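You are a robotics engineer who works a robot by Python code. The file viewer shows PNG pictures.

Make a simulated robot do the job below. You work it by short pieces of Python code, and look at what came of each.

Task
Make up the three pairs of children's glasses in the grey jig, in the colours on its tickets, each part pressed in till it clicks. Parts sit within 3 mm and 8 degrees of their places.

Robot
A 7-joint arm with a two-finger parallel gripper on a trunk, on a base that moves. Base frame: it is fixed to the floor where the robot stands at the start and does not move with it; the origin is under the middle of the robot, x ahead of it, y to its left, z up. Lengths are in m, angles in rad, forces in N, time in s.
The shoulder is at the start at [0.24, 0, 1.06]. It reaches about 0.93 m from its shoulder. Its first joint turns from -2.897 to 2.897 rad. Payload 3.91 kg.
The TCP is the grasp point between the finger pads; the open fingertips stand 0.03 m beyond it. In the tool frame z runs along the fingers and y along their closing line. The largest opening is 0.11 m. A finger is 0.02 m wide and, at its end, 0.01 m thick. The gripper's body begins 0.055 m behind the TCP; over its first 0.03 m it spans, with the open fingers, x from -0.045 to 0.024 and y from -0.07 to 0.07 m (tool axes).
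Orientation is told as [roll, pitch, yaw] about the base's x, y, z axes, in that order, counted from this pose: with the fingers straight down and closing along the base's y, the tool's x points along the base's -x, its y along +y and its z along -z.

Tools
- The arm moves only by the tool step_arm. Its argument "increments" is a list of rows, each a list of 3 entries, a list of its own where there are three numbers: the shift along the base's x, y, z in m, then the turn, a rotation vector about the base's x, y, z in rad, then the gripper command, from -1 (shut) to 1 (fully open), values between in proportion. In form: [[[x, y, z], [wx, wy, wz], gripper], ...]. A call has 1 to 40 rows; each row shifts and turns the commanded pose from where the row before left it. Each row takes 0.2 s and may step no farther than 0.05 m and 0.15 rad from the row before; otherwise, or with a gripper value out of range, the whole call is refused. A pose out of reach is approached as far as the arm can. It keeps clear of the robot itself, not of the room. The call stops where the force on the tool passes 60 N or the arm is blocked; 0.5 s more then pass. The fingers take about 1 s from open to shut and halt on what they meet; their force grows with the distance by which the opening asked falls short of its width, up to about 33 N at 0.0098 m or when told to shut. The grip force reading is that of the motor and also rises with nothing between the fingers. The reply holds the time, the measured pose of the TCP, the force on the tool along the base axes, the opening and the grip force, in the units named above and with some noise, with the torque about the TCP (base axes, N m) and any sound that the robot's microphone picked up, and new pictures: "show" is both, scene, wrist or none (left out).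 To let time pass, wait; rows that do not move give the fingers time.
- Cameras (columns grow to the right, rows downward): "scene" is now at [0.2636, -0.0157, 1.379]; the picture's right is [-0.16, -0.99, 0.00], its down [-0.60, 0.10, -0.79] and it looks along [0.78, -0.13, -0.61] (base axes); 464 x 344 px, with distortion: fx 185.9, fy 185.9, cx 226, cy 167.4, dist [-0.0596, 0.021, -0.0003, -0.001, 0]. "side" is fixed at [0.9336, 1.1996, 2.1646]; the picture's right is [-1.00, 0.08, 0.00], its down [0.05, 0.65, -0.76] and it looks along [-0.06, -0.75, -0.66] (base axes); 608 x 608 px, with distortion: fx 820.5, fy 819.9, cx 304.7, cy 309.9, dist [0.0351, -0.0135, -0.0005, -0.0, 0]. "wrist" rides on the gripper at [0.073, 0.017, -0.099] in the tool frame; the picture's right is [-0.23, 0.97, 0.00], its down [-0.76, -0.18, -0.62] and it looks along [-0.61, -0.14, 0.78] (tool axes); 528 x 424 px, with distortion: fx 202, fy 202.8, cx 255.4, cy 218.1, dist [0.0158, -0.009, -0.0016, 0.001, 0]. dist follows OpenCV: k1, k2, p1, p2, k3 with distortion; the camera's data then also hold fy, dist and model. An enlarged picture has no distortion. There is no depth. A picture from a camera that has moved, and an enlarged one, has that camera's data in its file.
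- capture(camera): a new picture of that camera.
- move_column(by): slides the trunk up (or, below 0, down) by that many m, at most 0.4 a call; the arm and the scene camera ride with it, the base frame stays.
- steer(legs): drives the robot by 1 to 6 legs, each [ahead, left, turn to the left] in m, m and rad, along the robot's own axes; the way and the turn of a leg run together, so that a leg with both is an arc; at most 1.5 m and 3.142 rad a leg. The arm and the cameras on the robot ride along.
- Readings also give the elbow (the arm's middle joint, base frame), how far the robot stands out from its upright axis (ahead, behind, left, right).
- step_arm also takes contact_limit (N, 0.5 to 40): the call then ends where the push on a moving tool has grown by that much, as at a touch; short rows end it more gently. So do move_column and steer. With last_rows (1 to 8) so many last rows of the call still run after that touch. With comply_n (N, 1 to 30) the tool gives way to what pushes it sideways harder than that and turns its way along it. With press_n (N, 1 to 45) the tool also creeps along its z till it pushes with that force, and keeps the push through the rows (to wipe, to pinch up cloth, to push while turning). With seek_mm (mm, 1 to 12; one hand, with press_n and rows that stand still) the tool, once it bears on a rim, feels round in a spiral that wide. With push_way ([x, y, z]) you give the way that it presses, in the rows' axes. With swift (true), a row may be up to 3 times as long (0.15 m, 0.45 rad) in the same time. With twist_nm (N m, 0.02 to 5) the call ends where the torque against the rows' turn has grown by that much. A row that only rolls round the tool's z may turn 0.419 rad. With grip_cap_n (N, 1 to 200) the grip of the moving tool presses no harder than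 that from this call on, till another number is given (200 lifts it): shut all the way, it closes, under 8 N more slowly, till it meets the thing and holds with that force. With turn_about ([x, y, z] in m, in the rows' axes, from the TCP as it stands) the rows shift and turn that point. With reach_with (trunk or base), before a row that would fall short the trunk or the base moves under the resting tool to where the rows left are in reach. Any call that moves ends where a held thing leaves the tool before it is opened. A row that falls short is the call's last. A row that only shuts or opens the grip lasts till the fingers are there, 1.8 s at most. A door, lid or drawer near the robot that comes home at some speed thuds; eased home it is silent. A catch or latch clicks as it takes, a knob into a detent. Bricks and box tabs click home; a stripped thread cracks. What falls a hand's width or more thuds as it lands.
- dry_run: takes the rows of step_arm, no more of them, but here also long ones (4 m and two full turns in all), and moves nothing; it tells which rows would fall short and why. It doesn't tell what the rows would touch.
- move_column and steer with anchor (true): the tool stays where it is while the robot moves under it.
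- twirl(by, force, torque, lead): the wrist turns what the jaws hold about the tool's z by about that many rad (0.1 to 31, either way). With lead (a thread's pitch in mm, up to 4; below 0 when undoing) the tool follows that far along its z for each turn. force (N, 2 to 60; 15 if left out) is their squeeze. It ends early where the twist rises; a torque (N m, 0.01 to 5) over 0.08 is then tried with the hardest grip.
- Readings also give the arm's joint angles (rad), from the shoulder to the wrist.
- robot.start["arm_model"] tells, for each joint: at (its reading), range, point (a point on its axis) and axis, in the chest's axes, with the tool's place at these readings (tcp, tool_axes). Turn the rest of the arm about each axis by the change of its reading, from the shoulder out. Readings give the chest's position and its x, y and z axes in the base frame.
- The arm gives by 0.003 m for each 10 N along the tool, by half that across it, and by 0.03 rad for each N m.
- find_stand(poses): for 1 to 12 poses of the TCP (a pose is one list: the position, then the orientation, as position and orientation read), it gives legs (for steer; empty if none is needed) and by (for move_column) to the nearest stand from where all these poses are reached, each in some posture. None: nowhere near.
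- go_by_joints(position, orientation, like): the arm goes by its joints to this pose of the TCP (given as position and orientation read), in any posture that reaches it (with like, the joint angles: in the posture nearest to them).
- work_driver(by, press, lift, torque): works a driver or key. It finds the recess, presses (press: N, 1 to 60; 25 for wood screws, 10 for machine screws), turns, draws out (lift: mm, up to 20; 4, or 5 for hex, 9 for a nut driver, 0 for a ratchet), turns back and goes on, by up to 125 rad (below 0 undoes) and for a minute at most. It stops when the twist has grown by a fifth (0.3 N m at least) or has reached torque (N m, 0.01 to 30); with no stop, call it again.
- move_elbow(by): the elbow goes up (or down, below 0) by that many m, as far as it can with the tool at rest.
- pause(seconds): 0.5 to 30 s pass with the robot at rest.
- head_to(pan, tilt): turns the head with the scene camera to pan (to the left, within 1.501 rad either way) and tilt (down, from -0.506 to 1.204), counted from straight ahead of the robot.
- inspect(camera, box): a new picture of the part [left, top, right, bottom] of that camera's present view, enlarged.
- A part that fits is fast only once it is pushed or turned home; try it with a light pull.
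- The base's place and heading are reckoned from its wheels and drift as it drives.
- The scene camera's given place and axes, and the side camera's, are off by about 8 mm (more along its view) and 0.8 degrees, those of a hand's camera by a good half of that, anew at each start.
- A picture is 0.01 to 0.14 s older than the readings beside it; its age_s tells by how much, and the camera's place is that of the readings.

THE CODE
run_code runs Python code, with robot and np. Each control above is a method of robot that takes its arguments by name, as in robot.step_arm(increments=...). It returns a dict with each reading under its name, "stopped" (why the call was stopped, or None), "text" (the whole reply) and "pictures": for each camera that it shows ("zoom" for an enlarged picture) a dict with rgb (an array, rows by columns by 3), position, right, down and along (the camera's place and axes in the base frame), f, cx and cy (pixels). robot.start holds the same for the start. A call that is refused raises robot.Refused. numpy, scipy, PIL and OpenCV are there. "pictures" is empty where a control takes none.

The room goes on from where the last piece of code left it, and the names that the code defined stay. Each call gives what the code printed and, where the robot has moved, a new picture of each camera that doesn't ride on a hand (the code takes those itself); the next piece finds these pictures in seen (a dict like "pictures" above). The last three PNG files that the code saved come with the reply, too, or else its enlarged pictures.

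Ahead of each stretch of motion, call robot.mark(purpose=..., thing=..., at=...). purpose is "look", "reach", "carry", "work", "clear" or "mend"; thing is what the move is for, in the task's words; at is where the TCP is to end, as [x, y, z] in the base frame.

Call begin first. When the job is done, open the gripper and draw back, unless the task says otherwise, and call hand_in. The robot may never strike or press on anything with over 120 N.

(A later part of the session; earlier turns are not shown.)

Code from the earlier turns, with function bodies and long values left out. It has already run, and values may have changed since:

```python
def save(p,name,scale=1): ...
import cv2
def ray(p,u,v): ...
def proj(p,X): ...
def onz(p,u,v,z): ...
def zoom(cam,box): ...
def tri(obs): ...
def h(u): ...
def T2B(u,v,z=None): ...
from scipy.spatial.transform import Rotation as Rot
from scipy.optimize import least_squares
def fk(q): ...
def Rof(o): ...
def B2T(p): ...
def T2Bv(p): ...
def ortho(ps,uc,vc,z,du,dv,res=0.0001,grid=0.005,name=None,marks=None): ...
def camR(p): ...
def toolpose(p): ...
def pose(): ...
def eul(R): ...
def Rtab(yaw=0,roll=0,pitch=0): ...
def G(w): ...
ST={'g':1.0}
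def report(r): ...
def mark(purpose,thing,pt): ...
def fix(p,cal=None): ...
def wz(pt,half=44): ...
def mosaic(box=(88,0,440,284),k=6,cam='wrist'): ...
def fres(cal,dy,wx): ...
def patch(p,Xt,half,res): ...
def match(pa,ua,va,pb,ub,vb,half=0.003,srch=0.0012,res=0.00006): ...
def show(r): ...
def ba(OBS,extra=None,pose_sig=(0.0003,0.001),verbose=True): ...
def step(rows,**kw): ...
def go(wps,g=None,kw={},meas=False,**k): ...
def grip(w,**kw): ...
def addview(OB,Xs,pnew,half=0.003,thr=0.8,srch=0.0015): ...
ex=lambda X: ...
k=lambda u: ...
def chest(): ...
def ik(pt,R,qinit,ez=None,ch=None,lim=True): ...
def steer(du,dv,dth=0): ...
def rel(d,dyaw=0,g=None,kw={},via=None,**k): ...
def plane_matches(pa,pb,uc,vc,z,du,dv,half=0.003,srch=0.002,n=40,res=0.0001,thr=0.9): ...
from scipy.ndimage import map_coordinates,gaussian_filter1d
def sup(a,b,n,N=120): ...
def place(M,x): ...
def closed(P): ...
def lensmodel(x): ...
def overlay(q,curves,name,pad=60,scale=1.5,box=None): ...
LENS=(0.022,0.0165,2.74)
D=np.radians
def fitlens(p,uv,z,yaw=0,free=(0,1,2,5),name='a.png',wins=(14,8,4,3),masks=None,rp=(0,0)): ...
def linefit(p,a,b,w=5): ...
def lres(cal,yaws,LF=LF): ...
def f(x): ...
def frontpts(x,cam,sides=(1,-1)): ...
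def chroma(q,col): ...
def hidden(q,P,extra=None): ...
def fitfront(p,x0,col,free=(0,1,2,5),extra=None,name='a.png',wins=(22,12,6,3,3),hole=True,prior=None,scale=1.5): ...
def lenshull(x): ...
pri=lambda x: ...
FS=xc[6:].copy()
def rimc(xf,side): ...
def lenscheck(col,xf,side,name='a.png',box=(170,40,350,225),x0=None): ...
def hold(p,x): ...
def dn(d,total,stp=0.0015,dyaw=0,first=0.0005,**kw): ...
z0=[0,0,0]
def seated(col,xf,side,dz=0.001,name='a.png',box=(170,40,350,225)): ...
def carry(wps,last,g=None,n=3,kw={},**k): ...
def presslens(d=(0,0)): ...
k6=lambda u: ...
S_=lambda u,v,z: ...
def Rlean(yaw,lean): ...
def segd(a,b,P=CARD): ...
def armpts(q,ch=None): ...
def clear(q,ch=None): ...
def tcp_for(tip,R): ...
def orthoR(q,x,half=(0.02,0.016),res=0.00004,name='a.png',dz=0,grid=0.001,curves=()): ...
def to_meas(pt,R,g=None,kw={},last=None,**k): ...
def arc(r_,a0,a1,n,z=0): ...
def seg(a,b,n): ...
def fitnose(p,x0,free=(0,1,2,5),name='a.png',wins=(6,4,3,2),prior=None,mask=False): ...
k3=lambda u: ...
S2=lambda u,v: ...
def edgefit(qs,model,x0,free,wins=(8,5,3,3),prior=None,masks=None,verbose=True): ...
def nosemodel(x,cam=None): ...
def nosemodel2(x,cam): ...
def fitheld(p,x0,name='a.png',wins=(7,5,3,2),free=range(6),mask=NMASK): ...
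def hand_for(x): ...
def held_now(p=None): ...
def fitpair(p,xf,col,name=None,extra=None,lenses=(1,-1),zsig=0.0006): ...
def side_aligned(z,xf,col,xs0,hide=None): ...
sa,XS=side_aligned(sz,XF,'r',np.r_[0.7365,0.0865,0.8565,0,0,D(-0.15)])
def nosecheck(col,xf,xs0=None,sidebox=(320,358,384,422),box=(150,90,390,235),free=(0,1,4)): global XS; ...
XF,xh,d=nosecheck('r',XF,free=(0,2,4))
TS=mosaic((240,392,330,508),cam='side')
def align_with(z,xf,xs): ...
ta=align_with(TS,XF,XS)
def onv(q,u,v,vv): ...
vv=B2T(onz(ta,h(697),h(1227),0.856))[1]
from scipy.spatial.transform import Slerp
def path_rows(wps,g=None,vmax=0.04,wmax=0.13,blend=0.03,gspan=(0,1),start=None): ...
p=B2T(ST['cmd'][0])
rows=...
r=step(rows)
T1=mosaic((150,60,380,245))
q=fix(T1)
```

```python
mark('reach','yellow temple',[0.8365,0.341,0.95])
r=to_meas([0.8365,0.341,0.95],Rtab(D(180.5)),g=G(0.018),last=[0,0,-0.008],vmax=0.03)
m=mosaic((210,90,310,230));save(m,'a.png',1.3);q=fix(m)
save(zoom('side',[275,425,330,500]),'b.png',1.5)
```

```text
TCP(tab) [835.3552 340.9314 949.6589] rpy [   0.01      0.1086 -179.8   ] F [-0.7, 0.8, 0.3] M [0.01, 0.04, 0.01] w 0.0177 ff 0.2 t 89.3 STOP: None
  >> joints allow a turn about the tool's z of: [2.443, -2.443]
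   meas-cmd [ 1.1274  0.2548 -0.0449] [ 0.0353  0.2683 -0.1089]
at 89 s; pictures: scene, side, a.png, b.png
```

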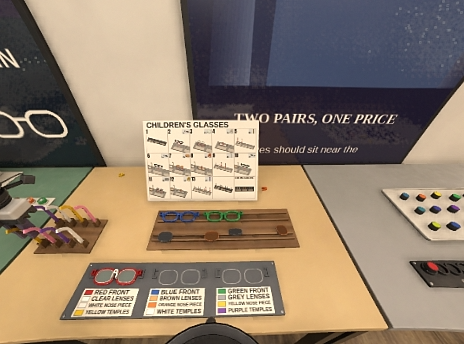

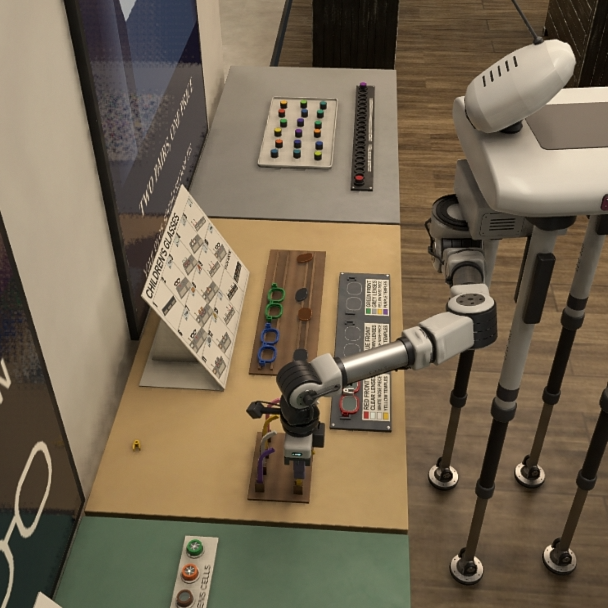

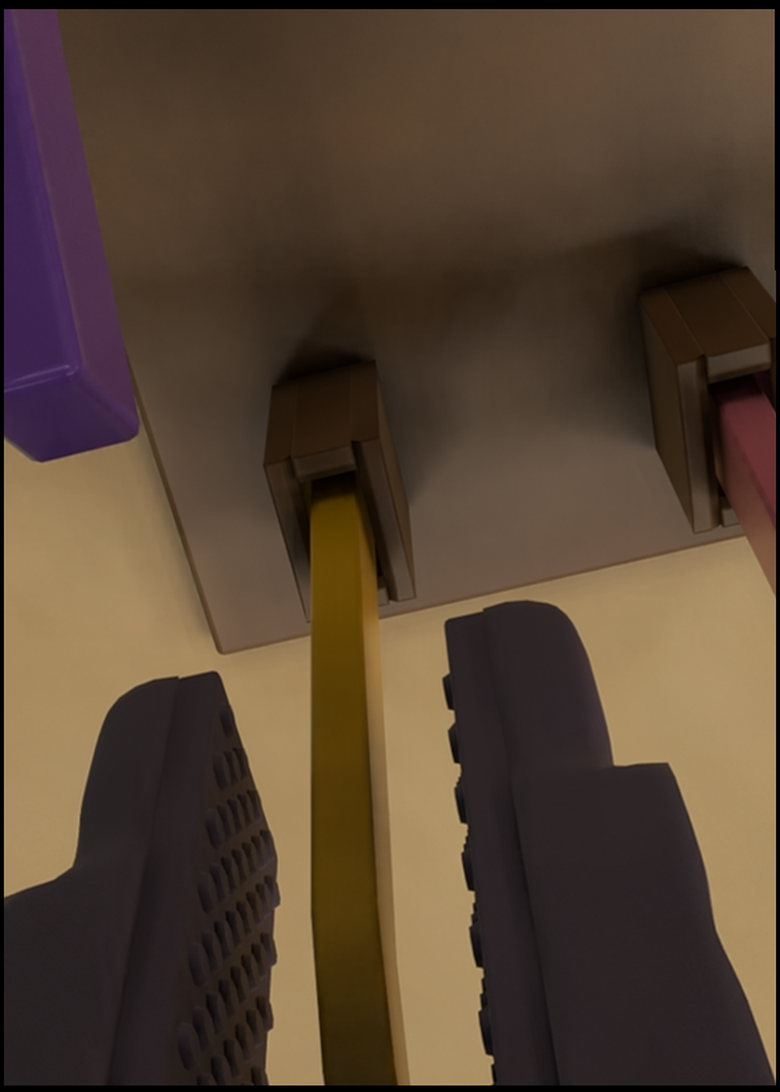

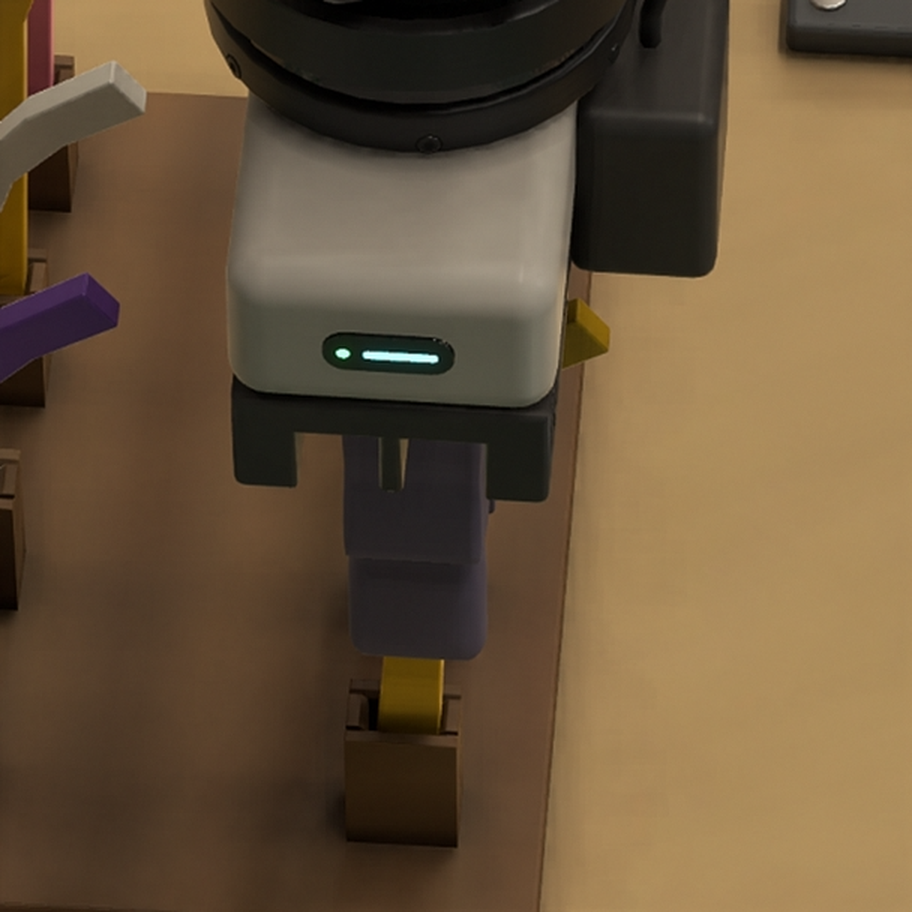

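```python
r=grip(0,grip_cap_n=30)
mark('carry','yellow temple',[0.7552,0.1393,0.9745])
r=step([[[0,0,0.006],z0,-1]]*6,contact_limit=8)
if not r['stopped']:
    p=B2T(ST['cmd'][0])
    r=carry([(p+[0,0,0.014],None),([0.76,0.335,1.0],Rlean(180.5,2.4)),([0.754,0.15,0.995],None),([0.7542,0.1393,0.982],None)],[0,0,-0.007],blend=0.02);print(r['joint angles'])
    T2=mosaic((200,60,380,230));save(T2,'a.png',1.3)
    TS2=zoom('side',[320,362,385,427]);save(TS2,'b.png',2)
```

```text
TCP(tab) [835.2754 340.916  949.6447] rpy [   0.008     0.1202 -179.7966] F [0.3, -1.2, -1.0] M [0.02, 0.02, -0.02] w 0.0048 ff 33.2 t 90.1 STOP: None
  >> mean force: [0.35, 0.06, 0.15]
  >> joints allow a turn about the tool's z of: [2.443, -2.443]
   meas-cmd [ 1.0476  0.2394 -0.0591] [ 0.0374  0.2567 -0.1054]
TCP(tab) [835.1787 340.2908 985.1313] rpy [  -0.0833    0.0736 -179.7372] F [0.2, 0.2, -0.1] M [0.04, -0.02, 0.01] w 0.0048 ff 33.0 t 91.9 STOP: None
  >> joints allow a turn about the tool's z of: [2.443, -1.745]
   meas-cmd [ 0.9508 -0.3858 -0.5725] [ 0.1283  0.3038 -0.0456]
TCP(tab) [755.3107 140.2052 974.7744] rpy [   0.0902   -2.4427 -179.4571] F [0.0, 0.0, -0.4] M [0.0, 0.0, -0.03] w 0.0048 ff 32.9 t 94.9 STOP: None
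  >> joints allow a turn about the tool's z of: [3.142, -0.349]
   meas-cmd [ 1.1107  0.9052 -0.2256] [-0.0905  0.0418  0.0467]
[-1.887, 1.895, 1.433, 2.053, 1.218, 1.58, -0.035]
at 95 s; pictures: scene, side, a.png, b.png
```

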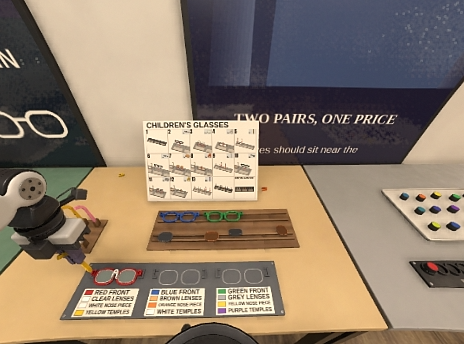

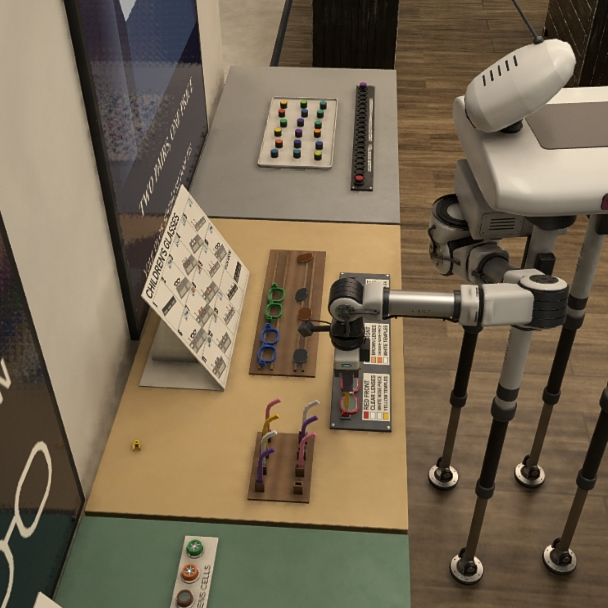

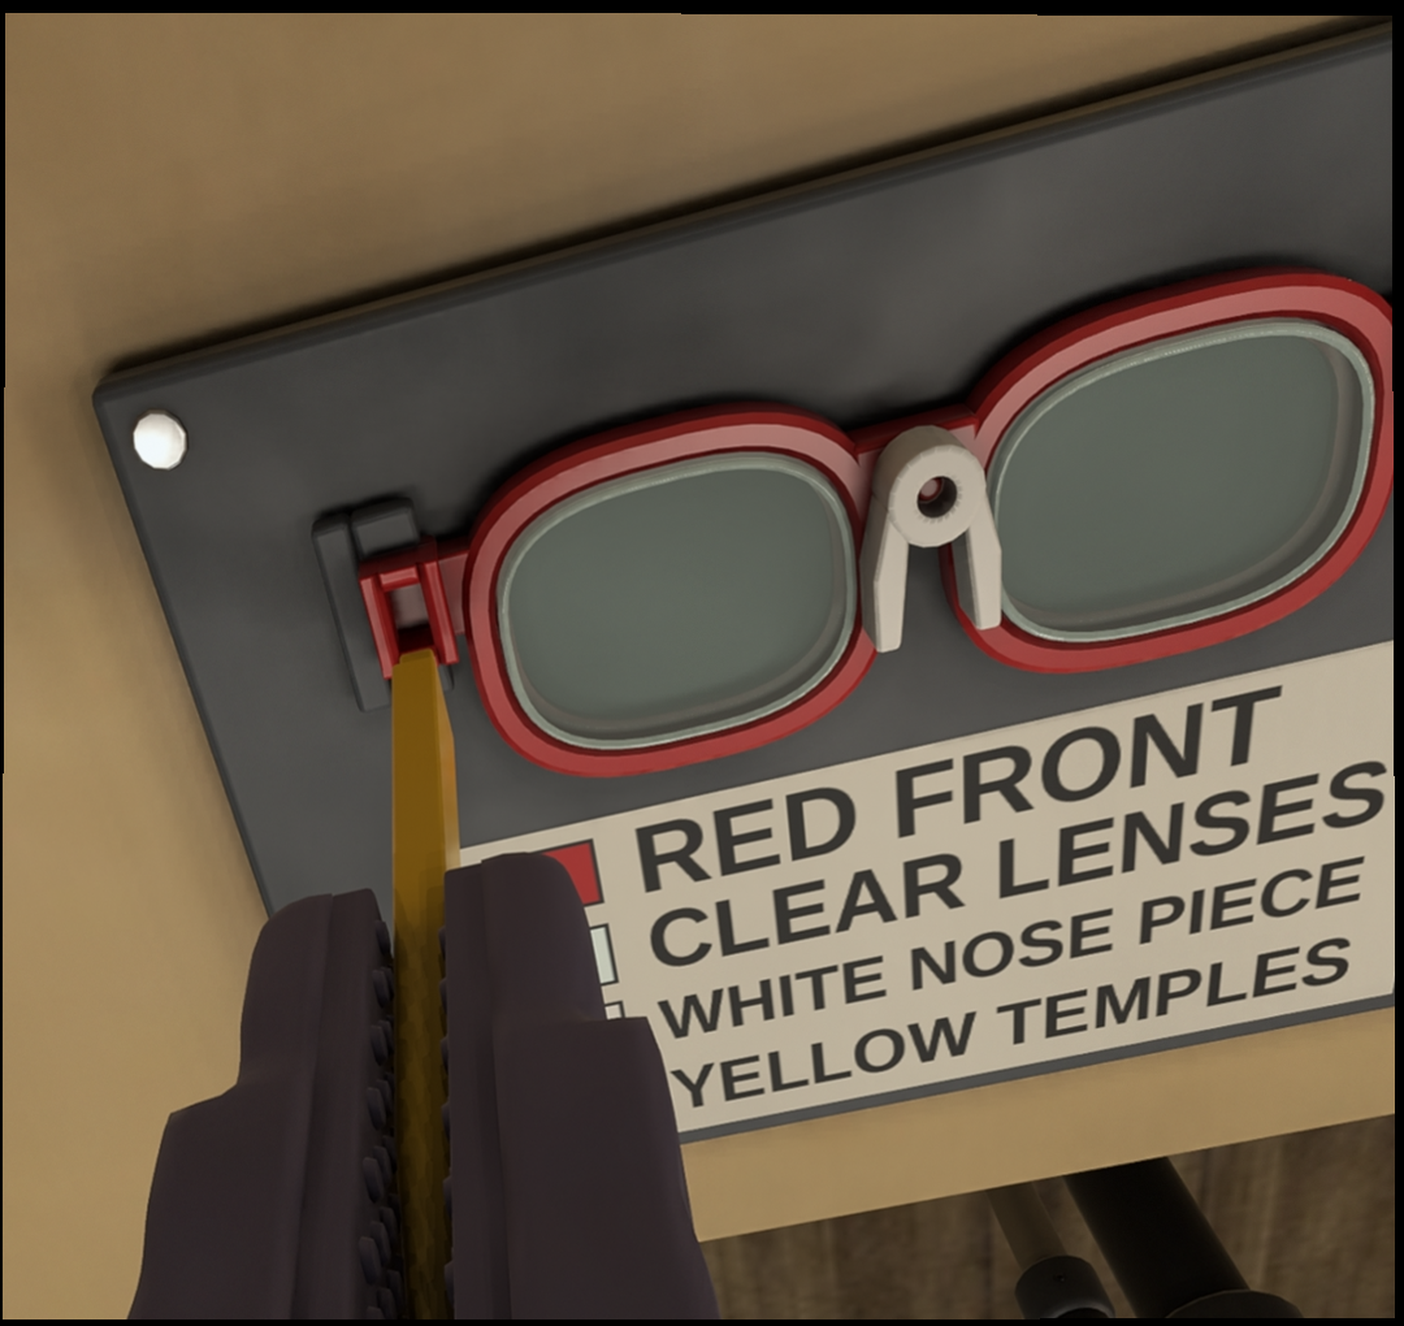

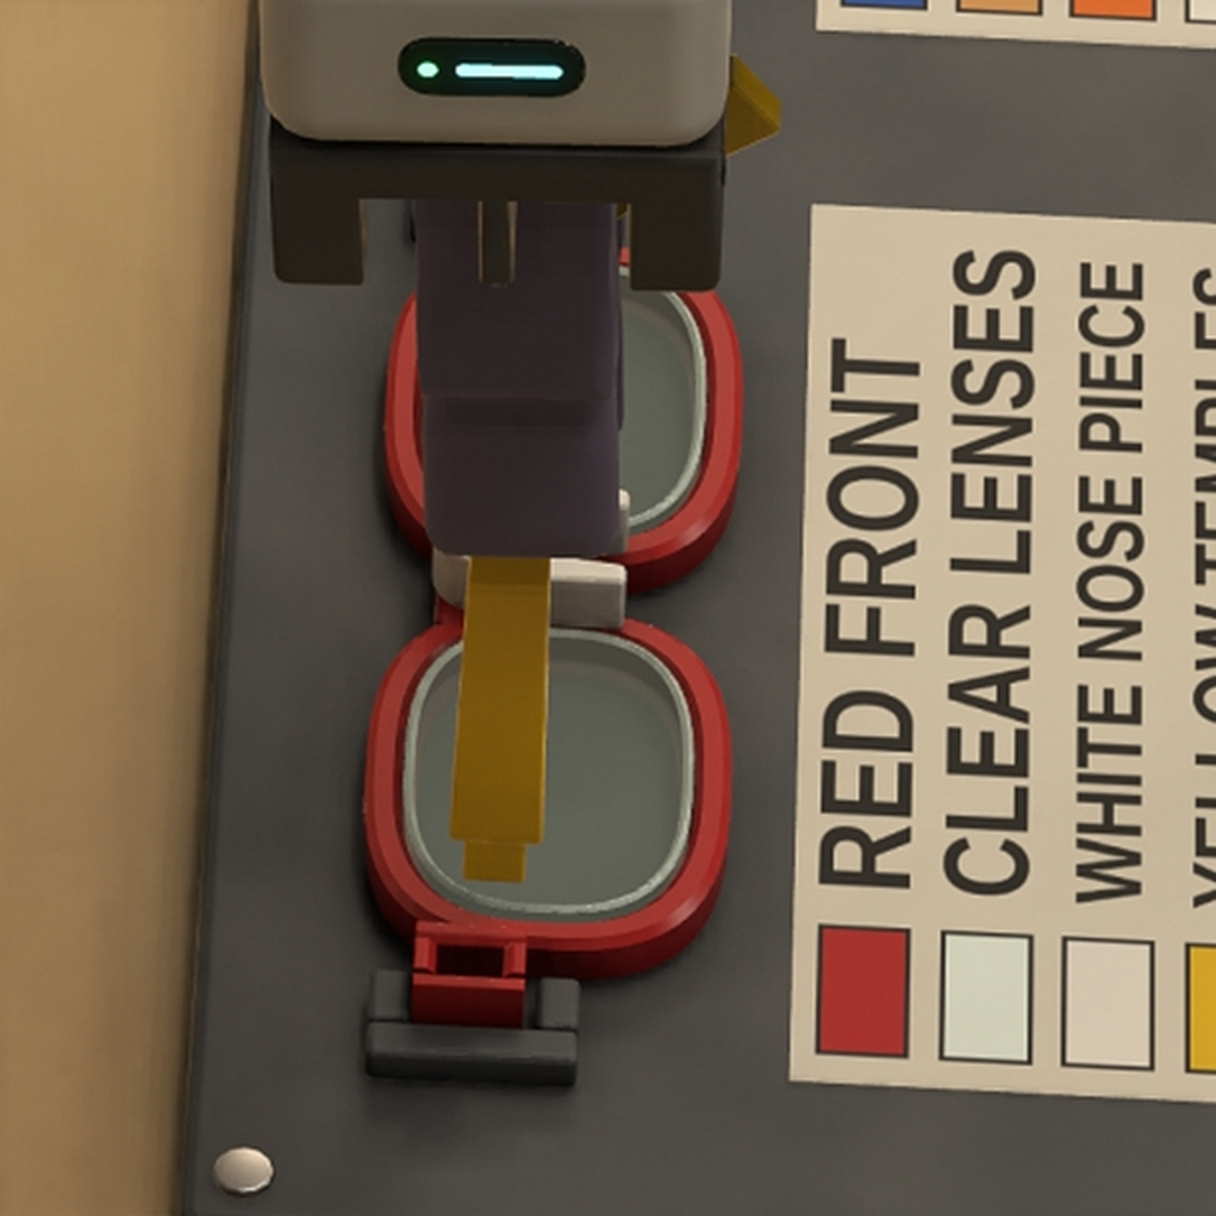

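```python
TSH=np.array([3.5,2.0,7.5,5.2,2.4,0.02])/1000  # tenon half u, half v, length; blade half u, half v; taper per mm
def templepts(x,cam,top=52):
    tu,tv,tl,bu,bv,tp=(x[6:] if len(x)>6 else TSH)*1000
    R=Rot.from_euler('xyz',x[3:6]).as_matrix();c=R.T@(cam-x[:3])*1000;su,sv=np.sign(c[0]),np.sign(c[1]);S=[]
    def sil(hu,hv):
        cs=np.array([[a,b] for a in(-1,1) for b in(-1,1)]);an=[np.cross(np.r_[-c[:2],0],np.r_[a*hu-c[0],b*hv-c[1],0])[2]/np.hypot(a*hu-c[0],b*hv-c[1]) for a,b in cs];return cs[np.argmin(an)],cs[np.argmax(an)]
    for a,b in sil(bu,bv): S.append(seg([a*(bu-tp*3),b*bv,tl+3],[a*(bu-tp*(top-tl)),b*bv,top],25))
    if abs(c[1])>abs(c[0]):
        for a,b in sil(tu,tv): S.append(seg([a*tu,b*tv,1],[a*tu,b*tv,tl-2],8))
        S.append(seg([-tu+.7,sv*tv,0],[tu-.7,sv*tv,0],12))
        for a in(-1,1):S.append(seg([a*(tu+.5),sv*bv,tl],[a*(bu-.4),sv*bv,tl],3))
    else: S.append(seg([su*bu,-bv+.7,tl],[su*bu,bv-.7,tl],10))
    P=np.vstack([p for p,_ in S]);T=np.vstack([t for _,t in S]);return P@R.T+x[:3],T@R.T
def multifit(items,x0,free,wins=(8,5,3,2),prior=None):
    """items: (picture, model(x), mask(P) or None)"""
    x=np.array(x0,float);free=np.array(free);ims=[cv2.GaussianBlur(q['rgb'].astype(np.float32),(0,0),0.7) for q,_,_ in items]
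    for w_ in wins:
        Dd=[]
        for (q,model,mk),im in zip(items,ims):
            P,Tn=model(x);uv=proj(q,T2Bv(P));t=proj(q,T2Bv(P+Tn*1e-4))-uv;t/=np.linalg.norm(t,axis=1)[:,None];nn=np.stack([t[:,1],-t[:,0]],1)
            s_=np.arange(-w_-1,w_+1.01,0.25);pr=0
            for o in (-1,0,1):
                S=uv[:,None]+nn[:,None]*s_[None,:,None]+o*t[:,None]
                pr=pr+np.stack([map_coordinates(im[...,c],[S[...,1],S[...,0]],order=1,mode='nearest') for c in range(3)],-1)/3
            g=np.linalg.norm(pr[:,8:]-pr[:,:-8],axis=-1);sc=s_[4:-4];j=g.argmax(1);ok=(g.max(1)>5)&(j>0)&(j<g.shape[1]-1)
            if mk: ok&=mk(P)
            Dd.append((q,model,ok,uv+nn*sc[j][:,None],nn))
        sc_=np.r_[[1e-3]*3,[0.03]*3,np.abs(x[6:])*0.1][free]
        def f(y):
            xx=x.copy();xx[free]+=y*sc_
            return np.concatenate([(((proj(q,T2Bv(m(xx)[0]))-e)*nn).sum(1))[ok] for q,m,ok,e,nn in Dd]+([np.array(prior(xx))] if prior else [])+[y*0.1])
        s=least_squares(f,np.zeros(len(free)),loss='cauchy',f_scale=max(0.6,w_/3));x[free]+=s.x*sc_
    print('edges',[int(d[2].sum()) for d in Dd],'med',round(float(np.median(np.abs(s.fun))),2),'x',x[:3]*1000,np.degrees(x[3:6]),x[6:]*1000);return x
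T2['w']=0.0048;q=fix(T2)
XF=fitpair(T2,XF,'r',name=None,zsig=0.001)
sa,XS=side_aligned(TS2,XF,'r',XS)
orthoR(q,np.r_[place(np.array([[0.008,0.06205,0.0045]]),XF)[0],0,0,XF[5]],half=(0.012,0.012),res=0.00003,name='c.png')
vv=B2T(toolpose(T2)[0])[1]
A,B=onv(sa,h(464),h(878),vv+0.002),onv(sa,h(524),h(881),vv+0.002);print(A*1000,B*1000,onv(sa,h(450),h(837),vv+0.0024)*1000,onv(sa,h(542),h(842),vv+0.0024)*1000,onv(sa,h(470),h(560),vv+0.0024)*1000,onv(sa,h(550),h(560),vv+0.0024)*1000)
x0=np.r_[(A+B)/2-[0,0.002,0],0,0,XF[5],TSH]
items=[(q,lambda x:templepts(x,B2T(q['position'])),lambda P:~hidden(q,P)),(sa,lambda x:templepts(x,B2T(sa['position'])),None)]
xt=multifit(items,x0,[0,1,2,3,4,6,8,9,10,11],wins=(6,4,3,2))
overlay(q,[items[0][1](xt)[0]],'a.png',pad=90,scale=3.5);overlay(sa,[items[1][1](xt)[0],place(np.array([[0.008,0.06205,0.0045]]),XF)],'b.png',pad=40,scale=5)
```

```text
edges [144] med 0.49 x [751.0766  78.9488 864.942 ] [0.     0.     0.4963] []
edges [131] med 0.74 x [737.34    86.4005 856.5   ] [ 0.      0.     -0.1122] []
[759.7459 142.2052 883.0413] [752.9948 142.2052 883.1324] [761.5279 142.6052 890.1293] [751.2036 142.6052 890.1997] [760.7397 142.6052 935.2586] [751.9408 142.6052 935.9968]
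edges [37, 74] med 0.22 x [756.5091 139.9334 882.5879] [-0.0502 -0.1998  0.4963] [3.3689 2.     6.9975 5.1167 2.3264 0.0108]
at 95 s; pictures: c.png, a.png, b.png
```

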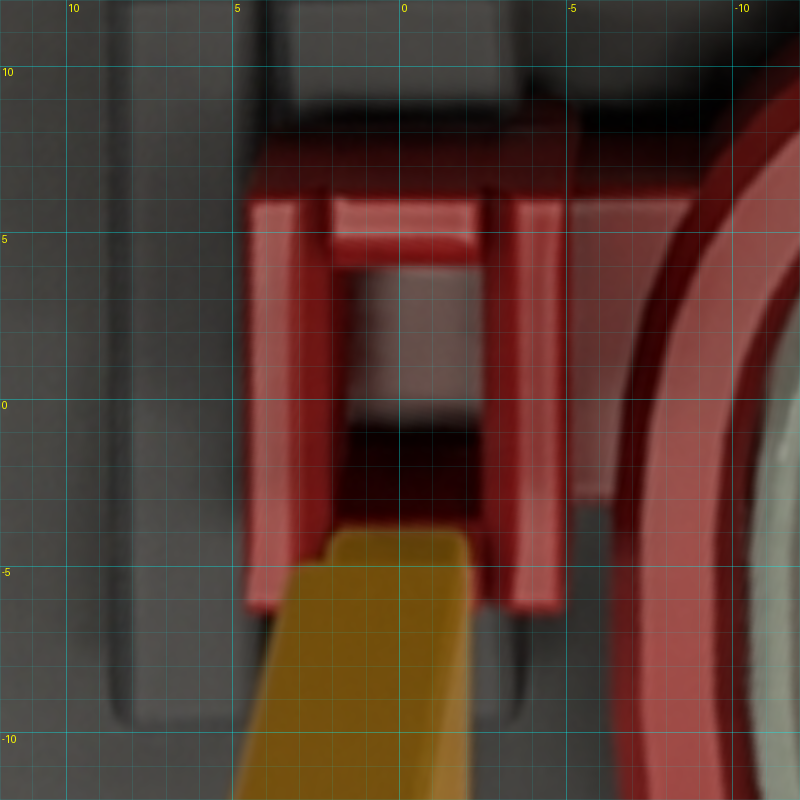

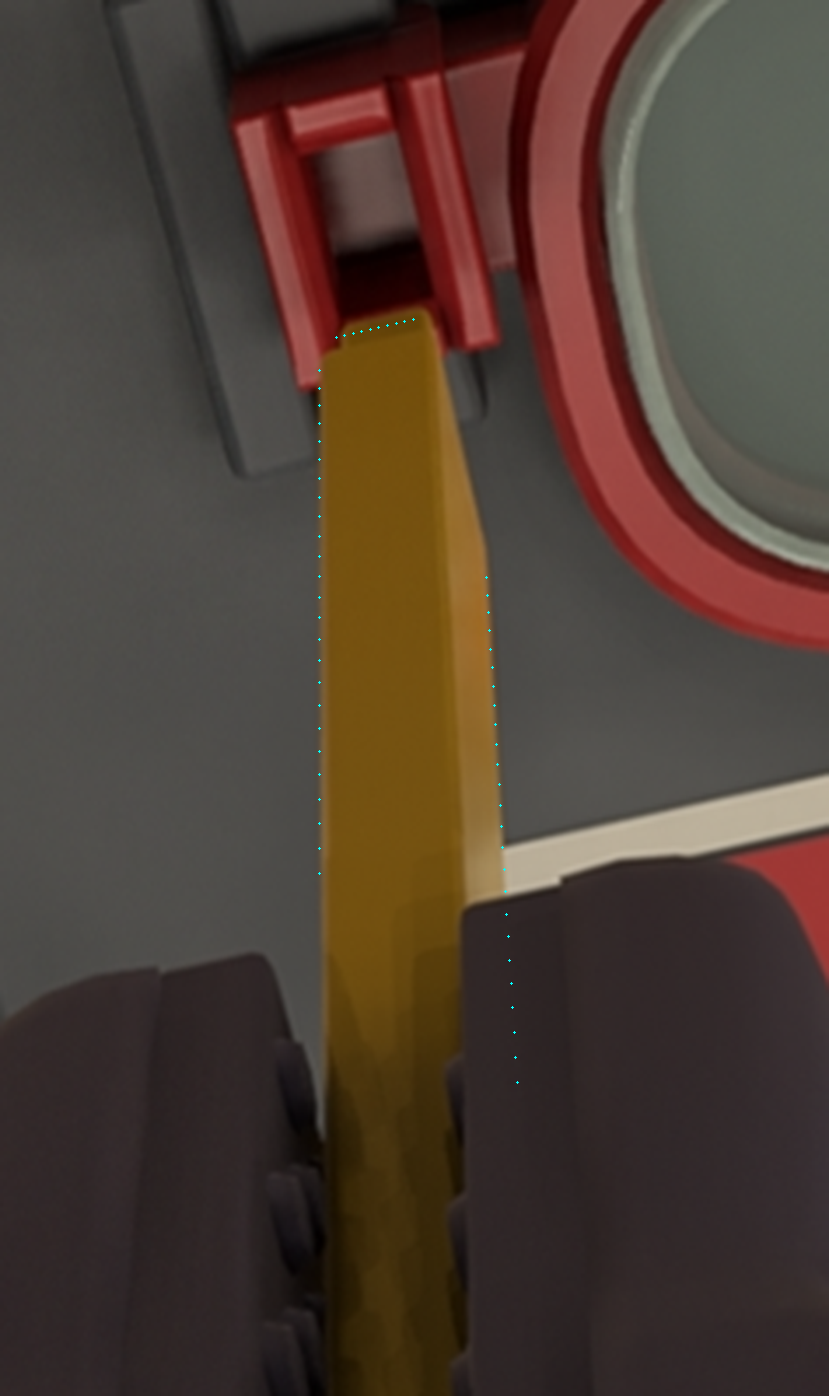

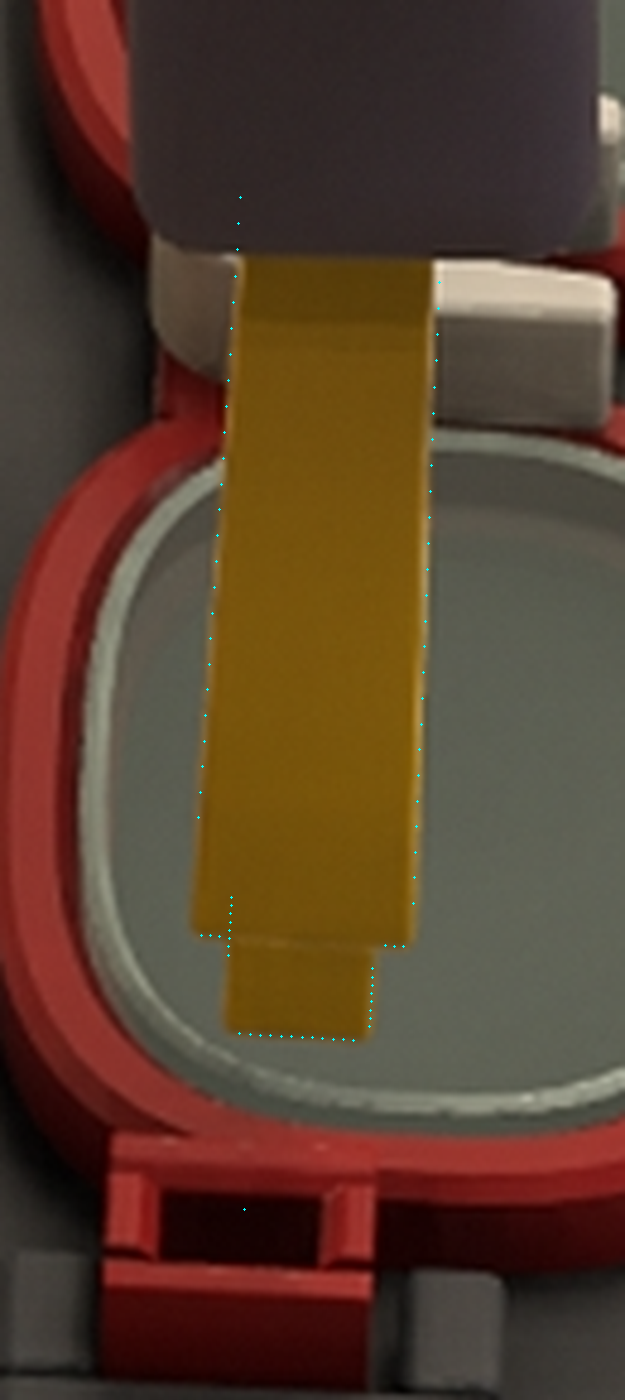

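```python
TSH=np.array([3.37,2.0,7.0,5.12,2.33,0.0135])/1000
def templepts(x,cam,top=44):
    tu,tv,tl,bu,bv,tp=(x[6:] if len(x)>6 else TSH)*1000
    R=Rot.from_euler('xyz',x[3:6]).as_matrix();c=R.T@(cam-x[:3])*1000;su,sv=np.sign(c[0]),np.sign(c[1]);S=[]
    def sil(hu,hv):
        cs=np.array([[a,b] for a in(-1,1) for b in(-1,1)]);an=[np.cross(np.r_[-c[:2],0],np.r_[a*hu-c[0],b*hv-c[1],0])[2]/np.hypot(a*hu-c[0],b*hv-c[1]) for a,b in cs];return cs[np.argmin(an)],cs[np.argmax(an)]
    for a,b in sil(bu,bv): S.append(seg([a*(bu-tp*3),b*bv,tl+3],[a*(bu-tp*(top-tl)),b*bv,top],25))
    if abs(c[1])>abs(c[0]):
        for a in(-1,1): S.append(seg([a*tu,sv*tv,1],[a*tu,sv*tv,tl-2],6))
        S.append(seg([-tu+.7,sv*tv,0],[tu-.7,sv*tv,0],12))
        for a in(-1,1):S.append(seg([a*(tu+.5),sv*bv,tl],[a*(bu-.4),sv*bv,tl],3))
    else: S.append(seg([su*tu,-tv+.6,0],[su*tu,tv-.6,0],12))
    P=np.vstack([p for p,_ in S]);T=np.vstack([t for _,t in S]);return P@R.T+x[:3],T@R.T
def socket(xf,side): return place(np.array([[0.0081,side*0.062,0.0045]]),xf)[0]
def templefit(m,sz,xf,col,side,x0,wins=(12,8,5,3,2),show=True):
    global XS
    q=fix(m);xf=fitpair(m,xf,col,name=None,zsig=0.001);sa,XS=side_aligned(sz,xf,col,XS)
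    items=[(q,lambda x:templepts(x,B2T(q['position'])),lambda P:~hidden(q,P)),(sa,lambda x:templepts(x,B2T(sa['position'])),None)]
    x0=np.array(x0,float);xt=multifit(items,x0,[0,1,2],wins=wins[:2]);xt=multifit(items,xt,[0,1,2,3,4],wins=wins[2:])
    sk=socket(xf,side);rect=place(np.array([[0.0081+a*0.00625,side*0.062+b*0.0048,0.0045] for a in(-1,1) for b in(-1,1)]),xf)
    if show: overlay(q,[items[0][1](xt)[0],rect],'a.png',pad=70,scale=2.6);overlay(sa,[items[1][1](xt)[0],rect],'b.png',pad=45,scale=4)
    d=sk-xt[:3];print('socket-tenon',d*1000,'lean',np.degrees(xt[3:5]),'dyaw',np.degrees(xf[5]-xt[5]));hold(m,xt);return xf,xt,d
x0=xt[:6].copy();x0[5]=D(0.55)
XF,xt,d=templefit(T2,TS2,XF,'r',1,x0,wins=(6,5,4,3,2))
```

```text
edges [99] med 1.02 x [747.2586  75.1084 850.0696] [0.     0.     0.4772] []
edges [130] med 0.71 x [737.33    86.3878 856.5   ] [ 0.      0.     -0.1312] []
edges [53, 18] med 0.03 x [756.4089 139.9555 883.0967] [-0.0502 -0.1998  0.55  ] []
edges [53, 16] med 0.05 x [756.6547 139.8905 883.7429] [-0.1767 -0.6304  0.55  ] []
socket-tenon [ -1.8128  -2.7168 -29.1733] lean [-0.1767 -0.6304] dyaw -0.07281441851150924
at 95 s; pictures: a.png, b.png
```

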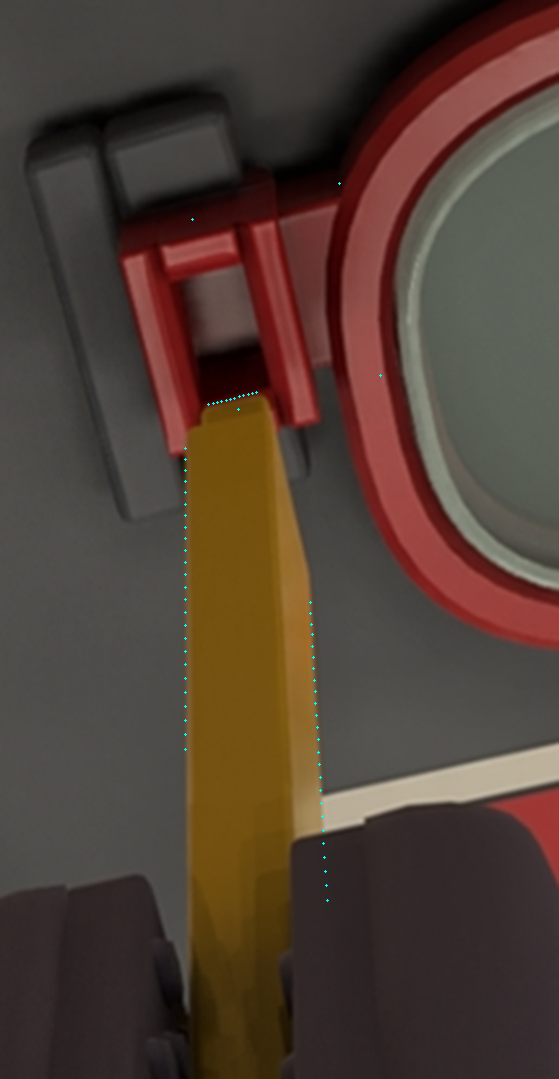

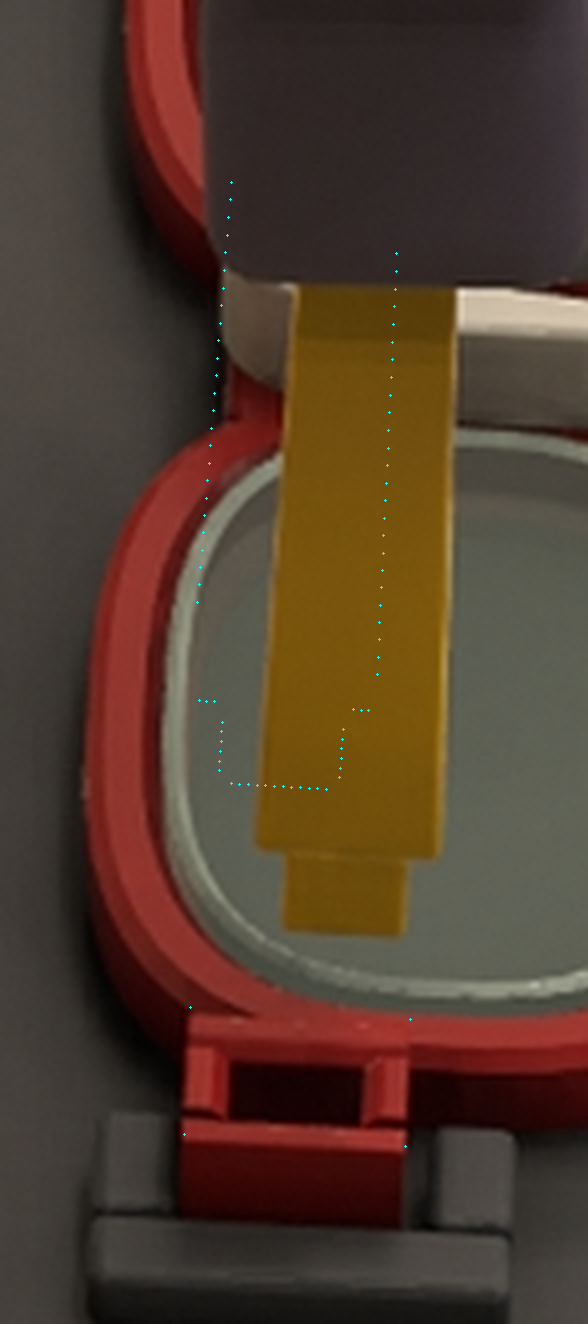

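```python
HM=np.tile(np.r_[np.ones(100,bool),np.zeros(100,bool)],2)
def rings(x,dz=0.0011):
    P,T=closed(sup(*LENS,60));R=Rot.from_euler('xyz',x[3:6]).as_matrix()
    return np.vstack([P+[0,s*FS[0],dz] for s in(1,-1)])@R.T+x[:3],np.vstack([T,T])@R.T
def fitpair(p,xf,col,name=None,extra=None,zsig=None,z=0.8642,wide=(24,14,8)):
    q=fix(p);cam=B2T(q['position']);x=np.array(xf,float);x[2]=z;x[3:5]=0
    def outer(x): return frontpts(x,cam)[:2]
    K=frontpts(x,cam)[2]&HM;inpic=lambda P:(lambda uv:(uv>20).all(1)&(uv[:,0]<q['rgb'].shape[1]-20)&(uv[:,1]<q['rgb'].shape[0]-20))(proj(q,T2Bv(P)))
    it1=(chroma(q,col),outer,lambda P:K&~hidden(q,P,extra)&inpic(P));it2=(q,rings,lambda P:~hidden(q,P,extra)&inpic(P))
    x=multifit([it1],x,[0,1],wins=wide);x=multifit([it1],x,[0,1,5],wins=(6,4));x=multifit([it1,it2],x,[0,1,2,5],wins=(3,3,2))
    assert abs(x[2]-0.8642)<0.003
    if name: overlay(q,[outer(x)[0][it1[2](outer(x)[0])],rings(x)[0]],name,scale=1.3)
    return x
def side_aligned(z,xf,col,xs0):
    cam=B2T(z['position']);K=frontpts(xs0,cam)[2]&HM
    it1=(chroma(z,col),lambda x:frontpts(x,cam)[:2],lambda P:K);it2=(z,rings,None)
    xs=multifit([it1],xs0,[0,1],wins=(8,5));xs=multifit([it1,it2],xs,[0,1,5],wins=(3,2,2));return align_with(z,xf,xs),xs
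XF=np.r_[0.751,0.0789,0.8645,0,0,D(0.5)]
XF,xt,d=templefit(T2,TS2,XF,'r',1,x0,wins=(6,5,4,3,2))
```

```text
edges [144] med 0.74 x [750.8087  78.8411 864.2   ] [0.  0.  0.5] []
edges [144] med 0.71 x [750.7947  78.8458 864.2   ] [0.    0.    0.494] []
edges [144, 109] med 0.48 x [750.994   78.9571 864.6289] [0.     0.     0.5118] []
edges [138] med 0.84 x [737.4205  86.5208 856.5   ] [ 0.      0.     -0.1312] []
edges [127, 80] med 0.7 x [737.3431  86.5967 856.5   ] [ 0.      0.     -0.2035] []
edges [53, 79] med 0.25 x [756.2655 139.9909 882.5898] [-0.0502 -0.1998  0.55  ] []
edges [53, 79] med 0.23 x [756.2477 139.9811 882.5791] [-0.0736 -0.2116  0.55  ] []
socket-tenon [  2.2922   1.0459 -13.4502] lean [-0.0736 -0.2116] dyaw -0.038224958792771546
at 95 s; pictures: a.png, b.png
```

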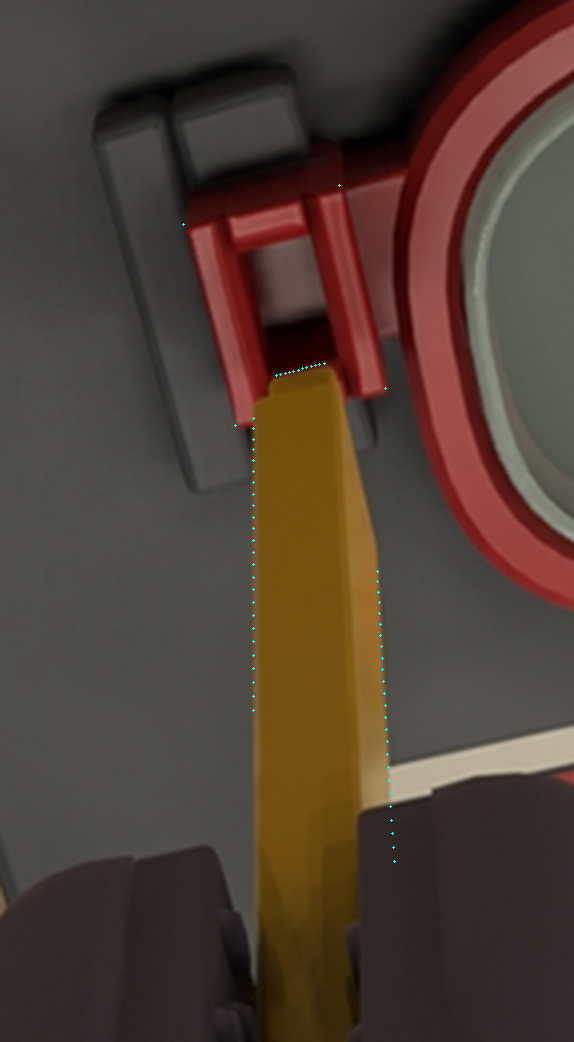

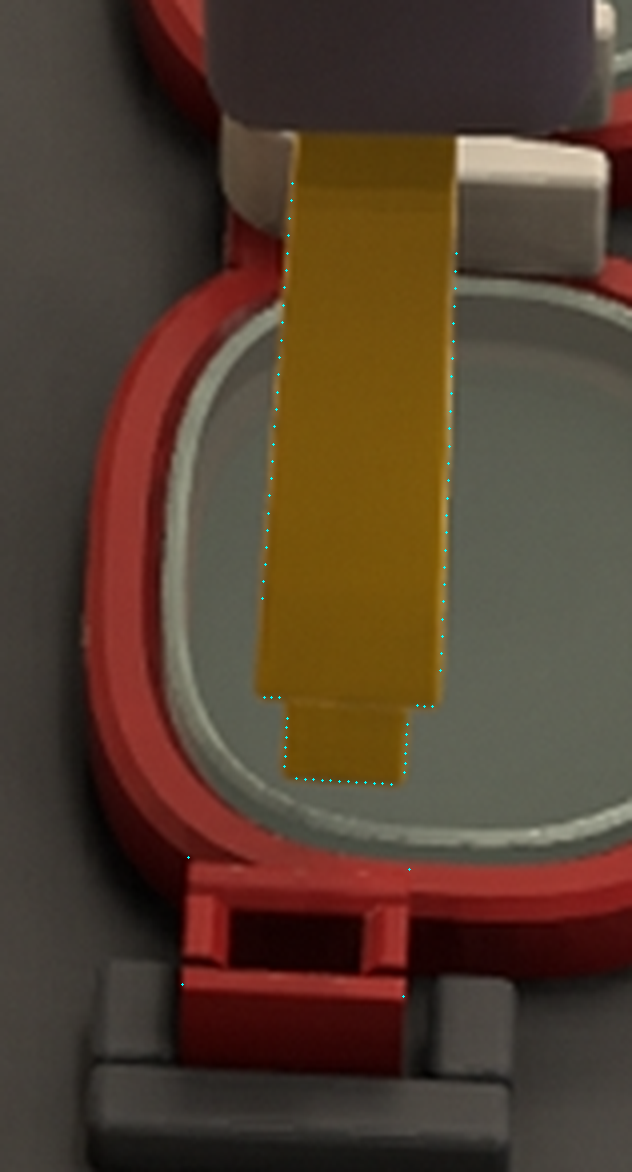

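```python
def socket(xf,side): return place(np.array([[0.0081,side*0.0618,0.0044]]),xf)[0]
def templecheck(col,xf,side,sidebox,box,wins=(12,8,5,3,2),x0=None):
    m=mosaic(box);m['w']=ST['r']['grip_width'];return templefit(m,zoom('side',sidebox),xf,col,side,held_now(m) if x0 is None else x0,wins=wins)
mark('work','yellow temple',[0.7576,0.141,0.954])
r=rel([0.0023,0.00085,-0.0113],vmax=0.005)
XF,xt,d=templecheck('r',XF,1,[320,362,385,427],(220,80,380,200))
```

```text
TCP(tab) [756.8232 140.9671 963.3684] rpy [   0.1617   -2.3051 -179.4486] F [-0.7, 0.8, 0.1] M [-0.01, -0.01, 0.03] w 0.0048 ff 32.8 t 96.4 STOP: None
  >> joints allow a turn about the tool's z of: [3.142, -0.524]
   meas-cmd [ 0.3232  0.8171 -0.3316] [-0.1607 -0.0964  0.0581]
edges [135] med 0.73 x [749.2879  78.4232 864.2   ] [0.     0.     0.5118] []
edges [135] med 0.69 x [749.2764  78.4328 864.2   ] [0.     0.     0.4687] []
edges [135, 97] med 0.49 x [749.4494  78.4776 864.5786] [0.     0.     0.4995] []
edges [114] med 0.64 x [737.3179  86.4454 856.5   ] [ 0.      0.     -0.2035] []
edges [106, 71] med 0.5 x [737.3024  86.5395 856.5   ] [ 0.      0.     -0.2947] []
edges [54, 70] med 0.5 x [758.4161 140.5818 870.8884] [-0.1451 -0.3491  0.5619] []
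edges [49, 78] med 0.26 x [758.2123 140.5727 870.8268] [-0.1797 -0.2685  0.5619] []
socket-tenon [-1.2019 -0.2268 -1.8483] lean [-0.1797 -0.2685] dyaw -0.06233343036620377
at 96 s; pictures: scene, side, a.png, b.png
```

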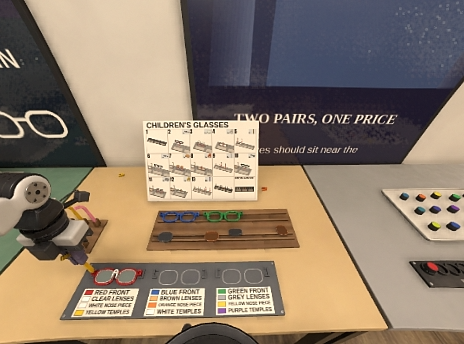

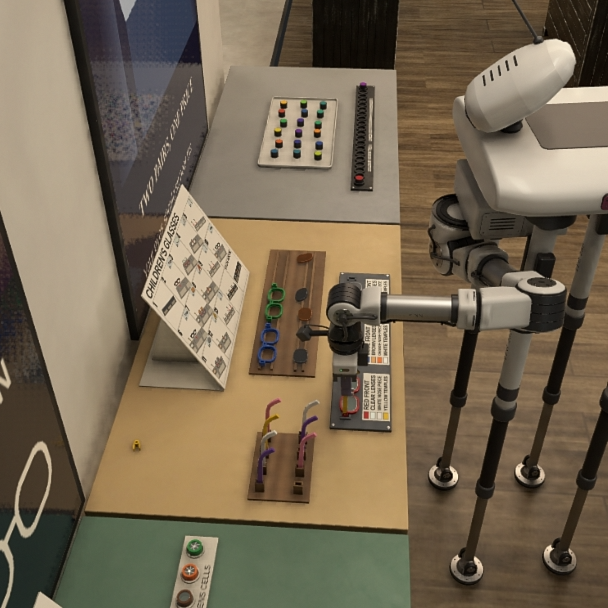

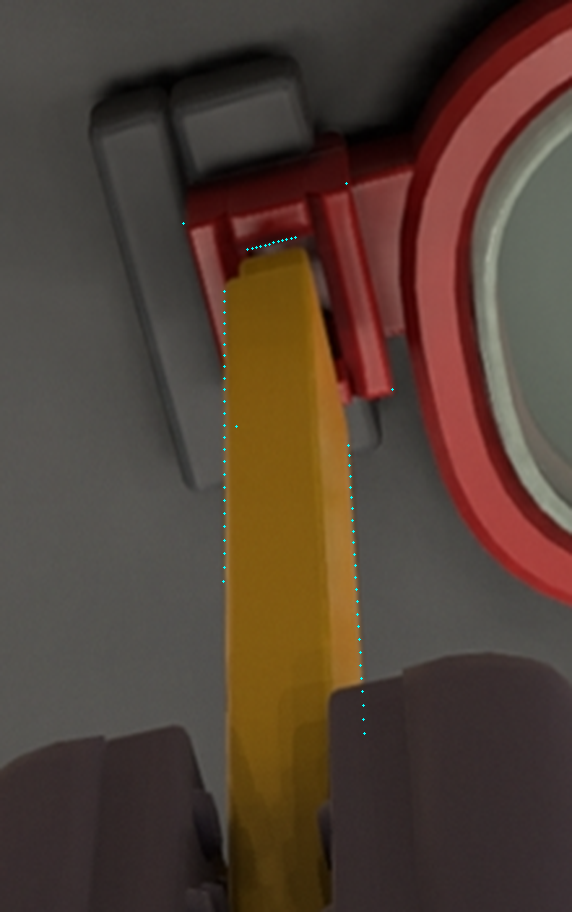

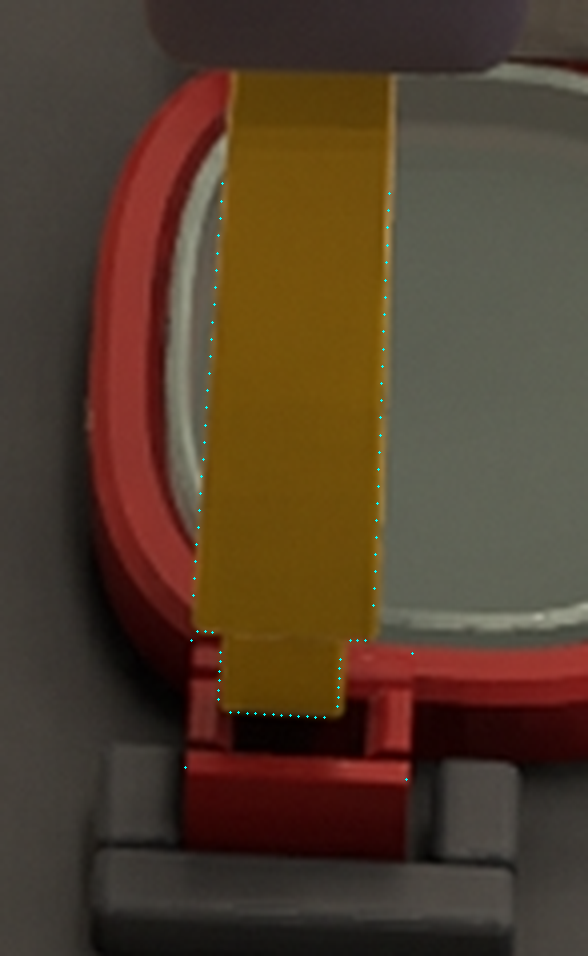

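```python
r=dn([-0.0009,-0.0002],0.009,stp=0.0012,first=0.0004,contact_limit=4)
XF,xt,d=templecheck('r',XF,1,[320,362,385,427],(220,80,380,200))
```

```text
TCP(tab) [756.6211 139.8613 955.0297] rpy [   0.07     -2.405  -179.4142] F [0.5, 0.7, 1.2] M [0.03, 0.04, 0.0] w 0.0048 ff 33.1 t 98.5 STOP: None
  >> joints allow a turn about the tool's z of: [3.142, -0.524]
  >> heard: snap
   meas-cmd [ 1.0211 -0.0887  0.3297] [-0.07    0.0043  0.0888]
edges [127] med 0.71 x [750.0966  77.658  864.2   ] [0.     0.     0.4995] []
edges [127] med 0.5 x [750.0957  77.6901 864.2   ] [0.     0.     0.6216] []
edges [127, 93] med 0.47 x [750.2199  77.7178 864.4901] [0.     0.     0.6218] []
edges [128] med 0.82 x [737.0666  86.2994 856.5   ] [ 0.      0.     -0.2947] []
edges [116, 69] med 0.56 x [736.997   86.3248 856.5   ] [ 0.      0.     -0.1723] []
edges [48, 69] med 0.54 x [757.6176 139.6987 865.1598] [-0.088  -0.1686  0.5921] []
edges [49, 67] med 0.29 x [757.4416 139.722  865.2719] [0.0869 0.2873 0.5921] []
socket-tenon [ 0.2071 -0.12    3.6182] lean [0.0869 0.2873] dyaw 0.029690357830365128
at 98 s; pictures: scene, side, a.png, b.png
```

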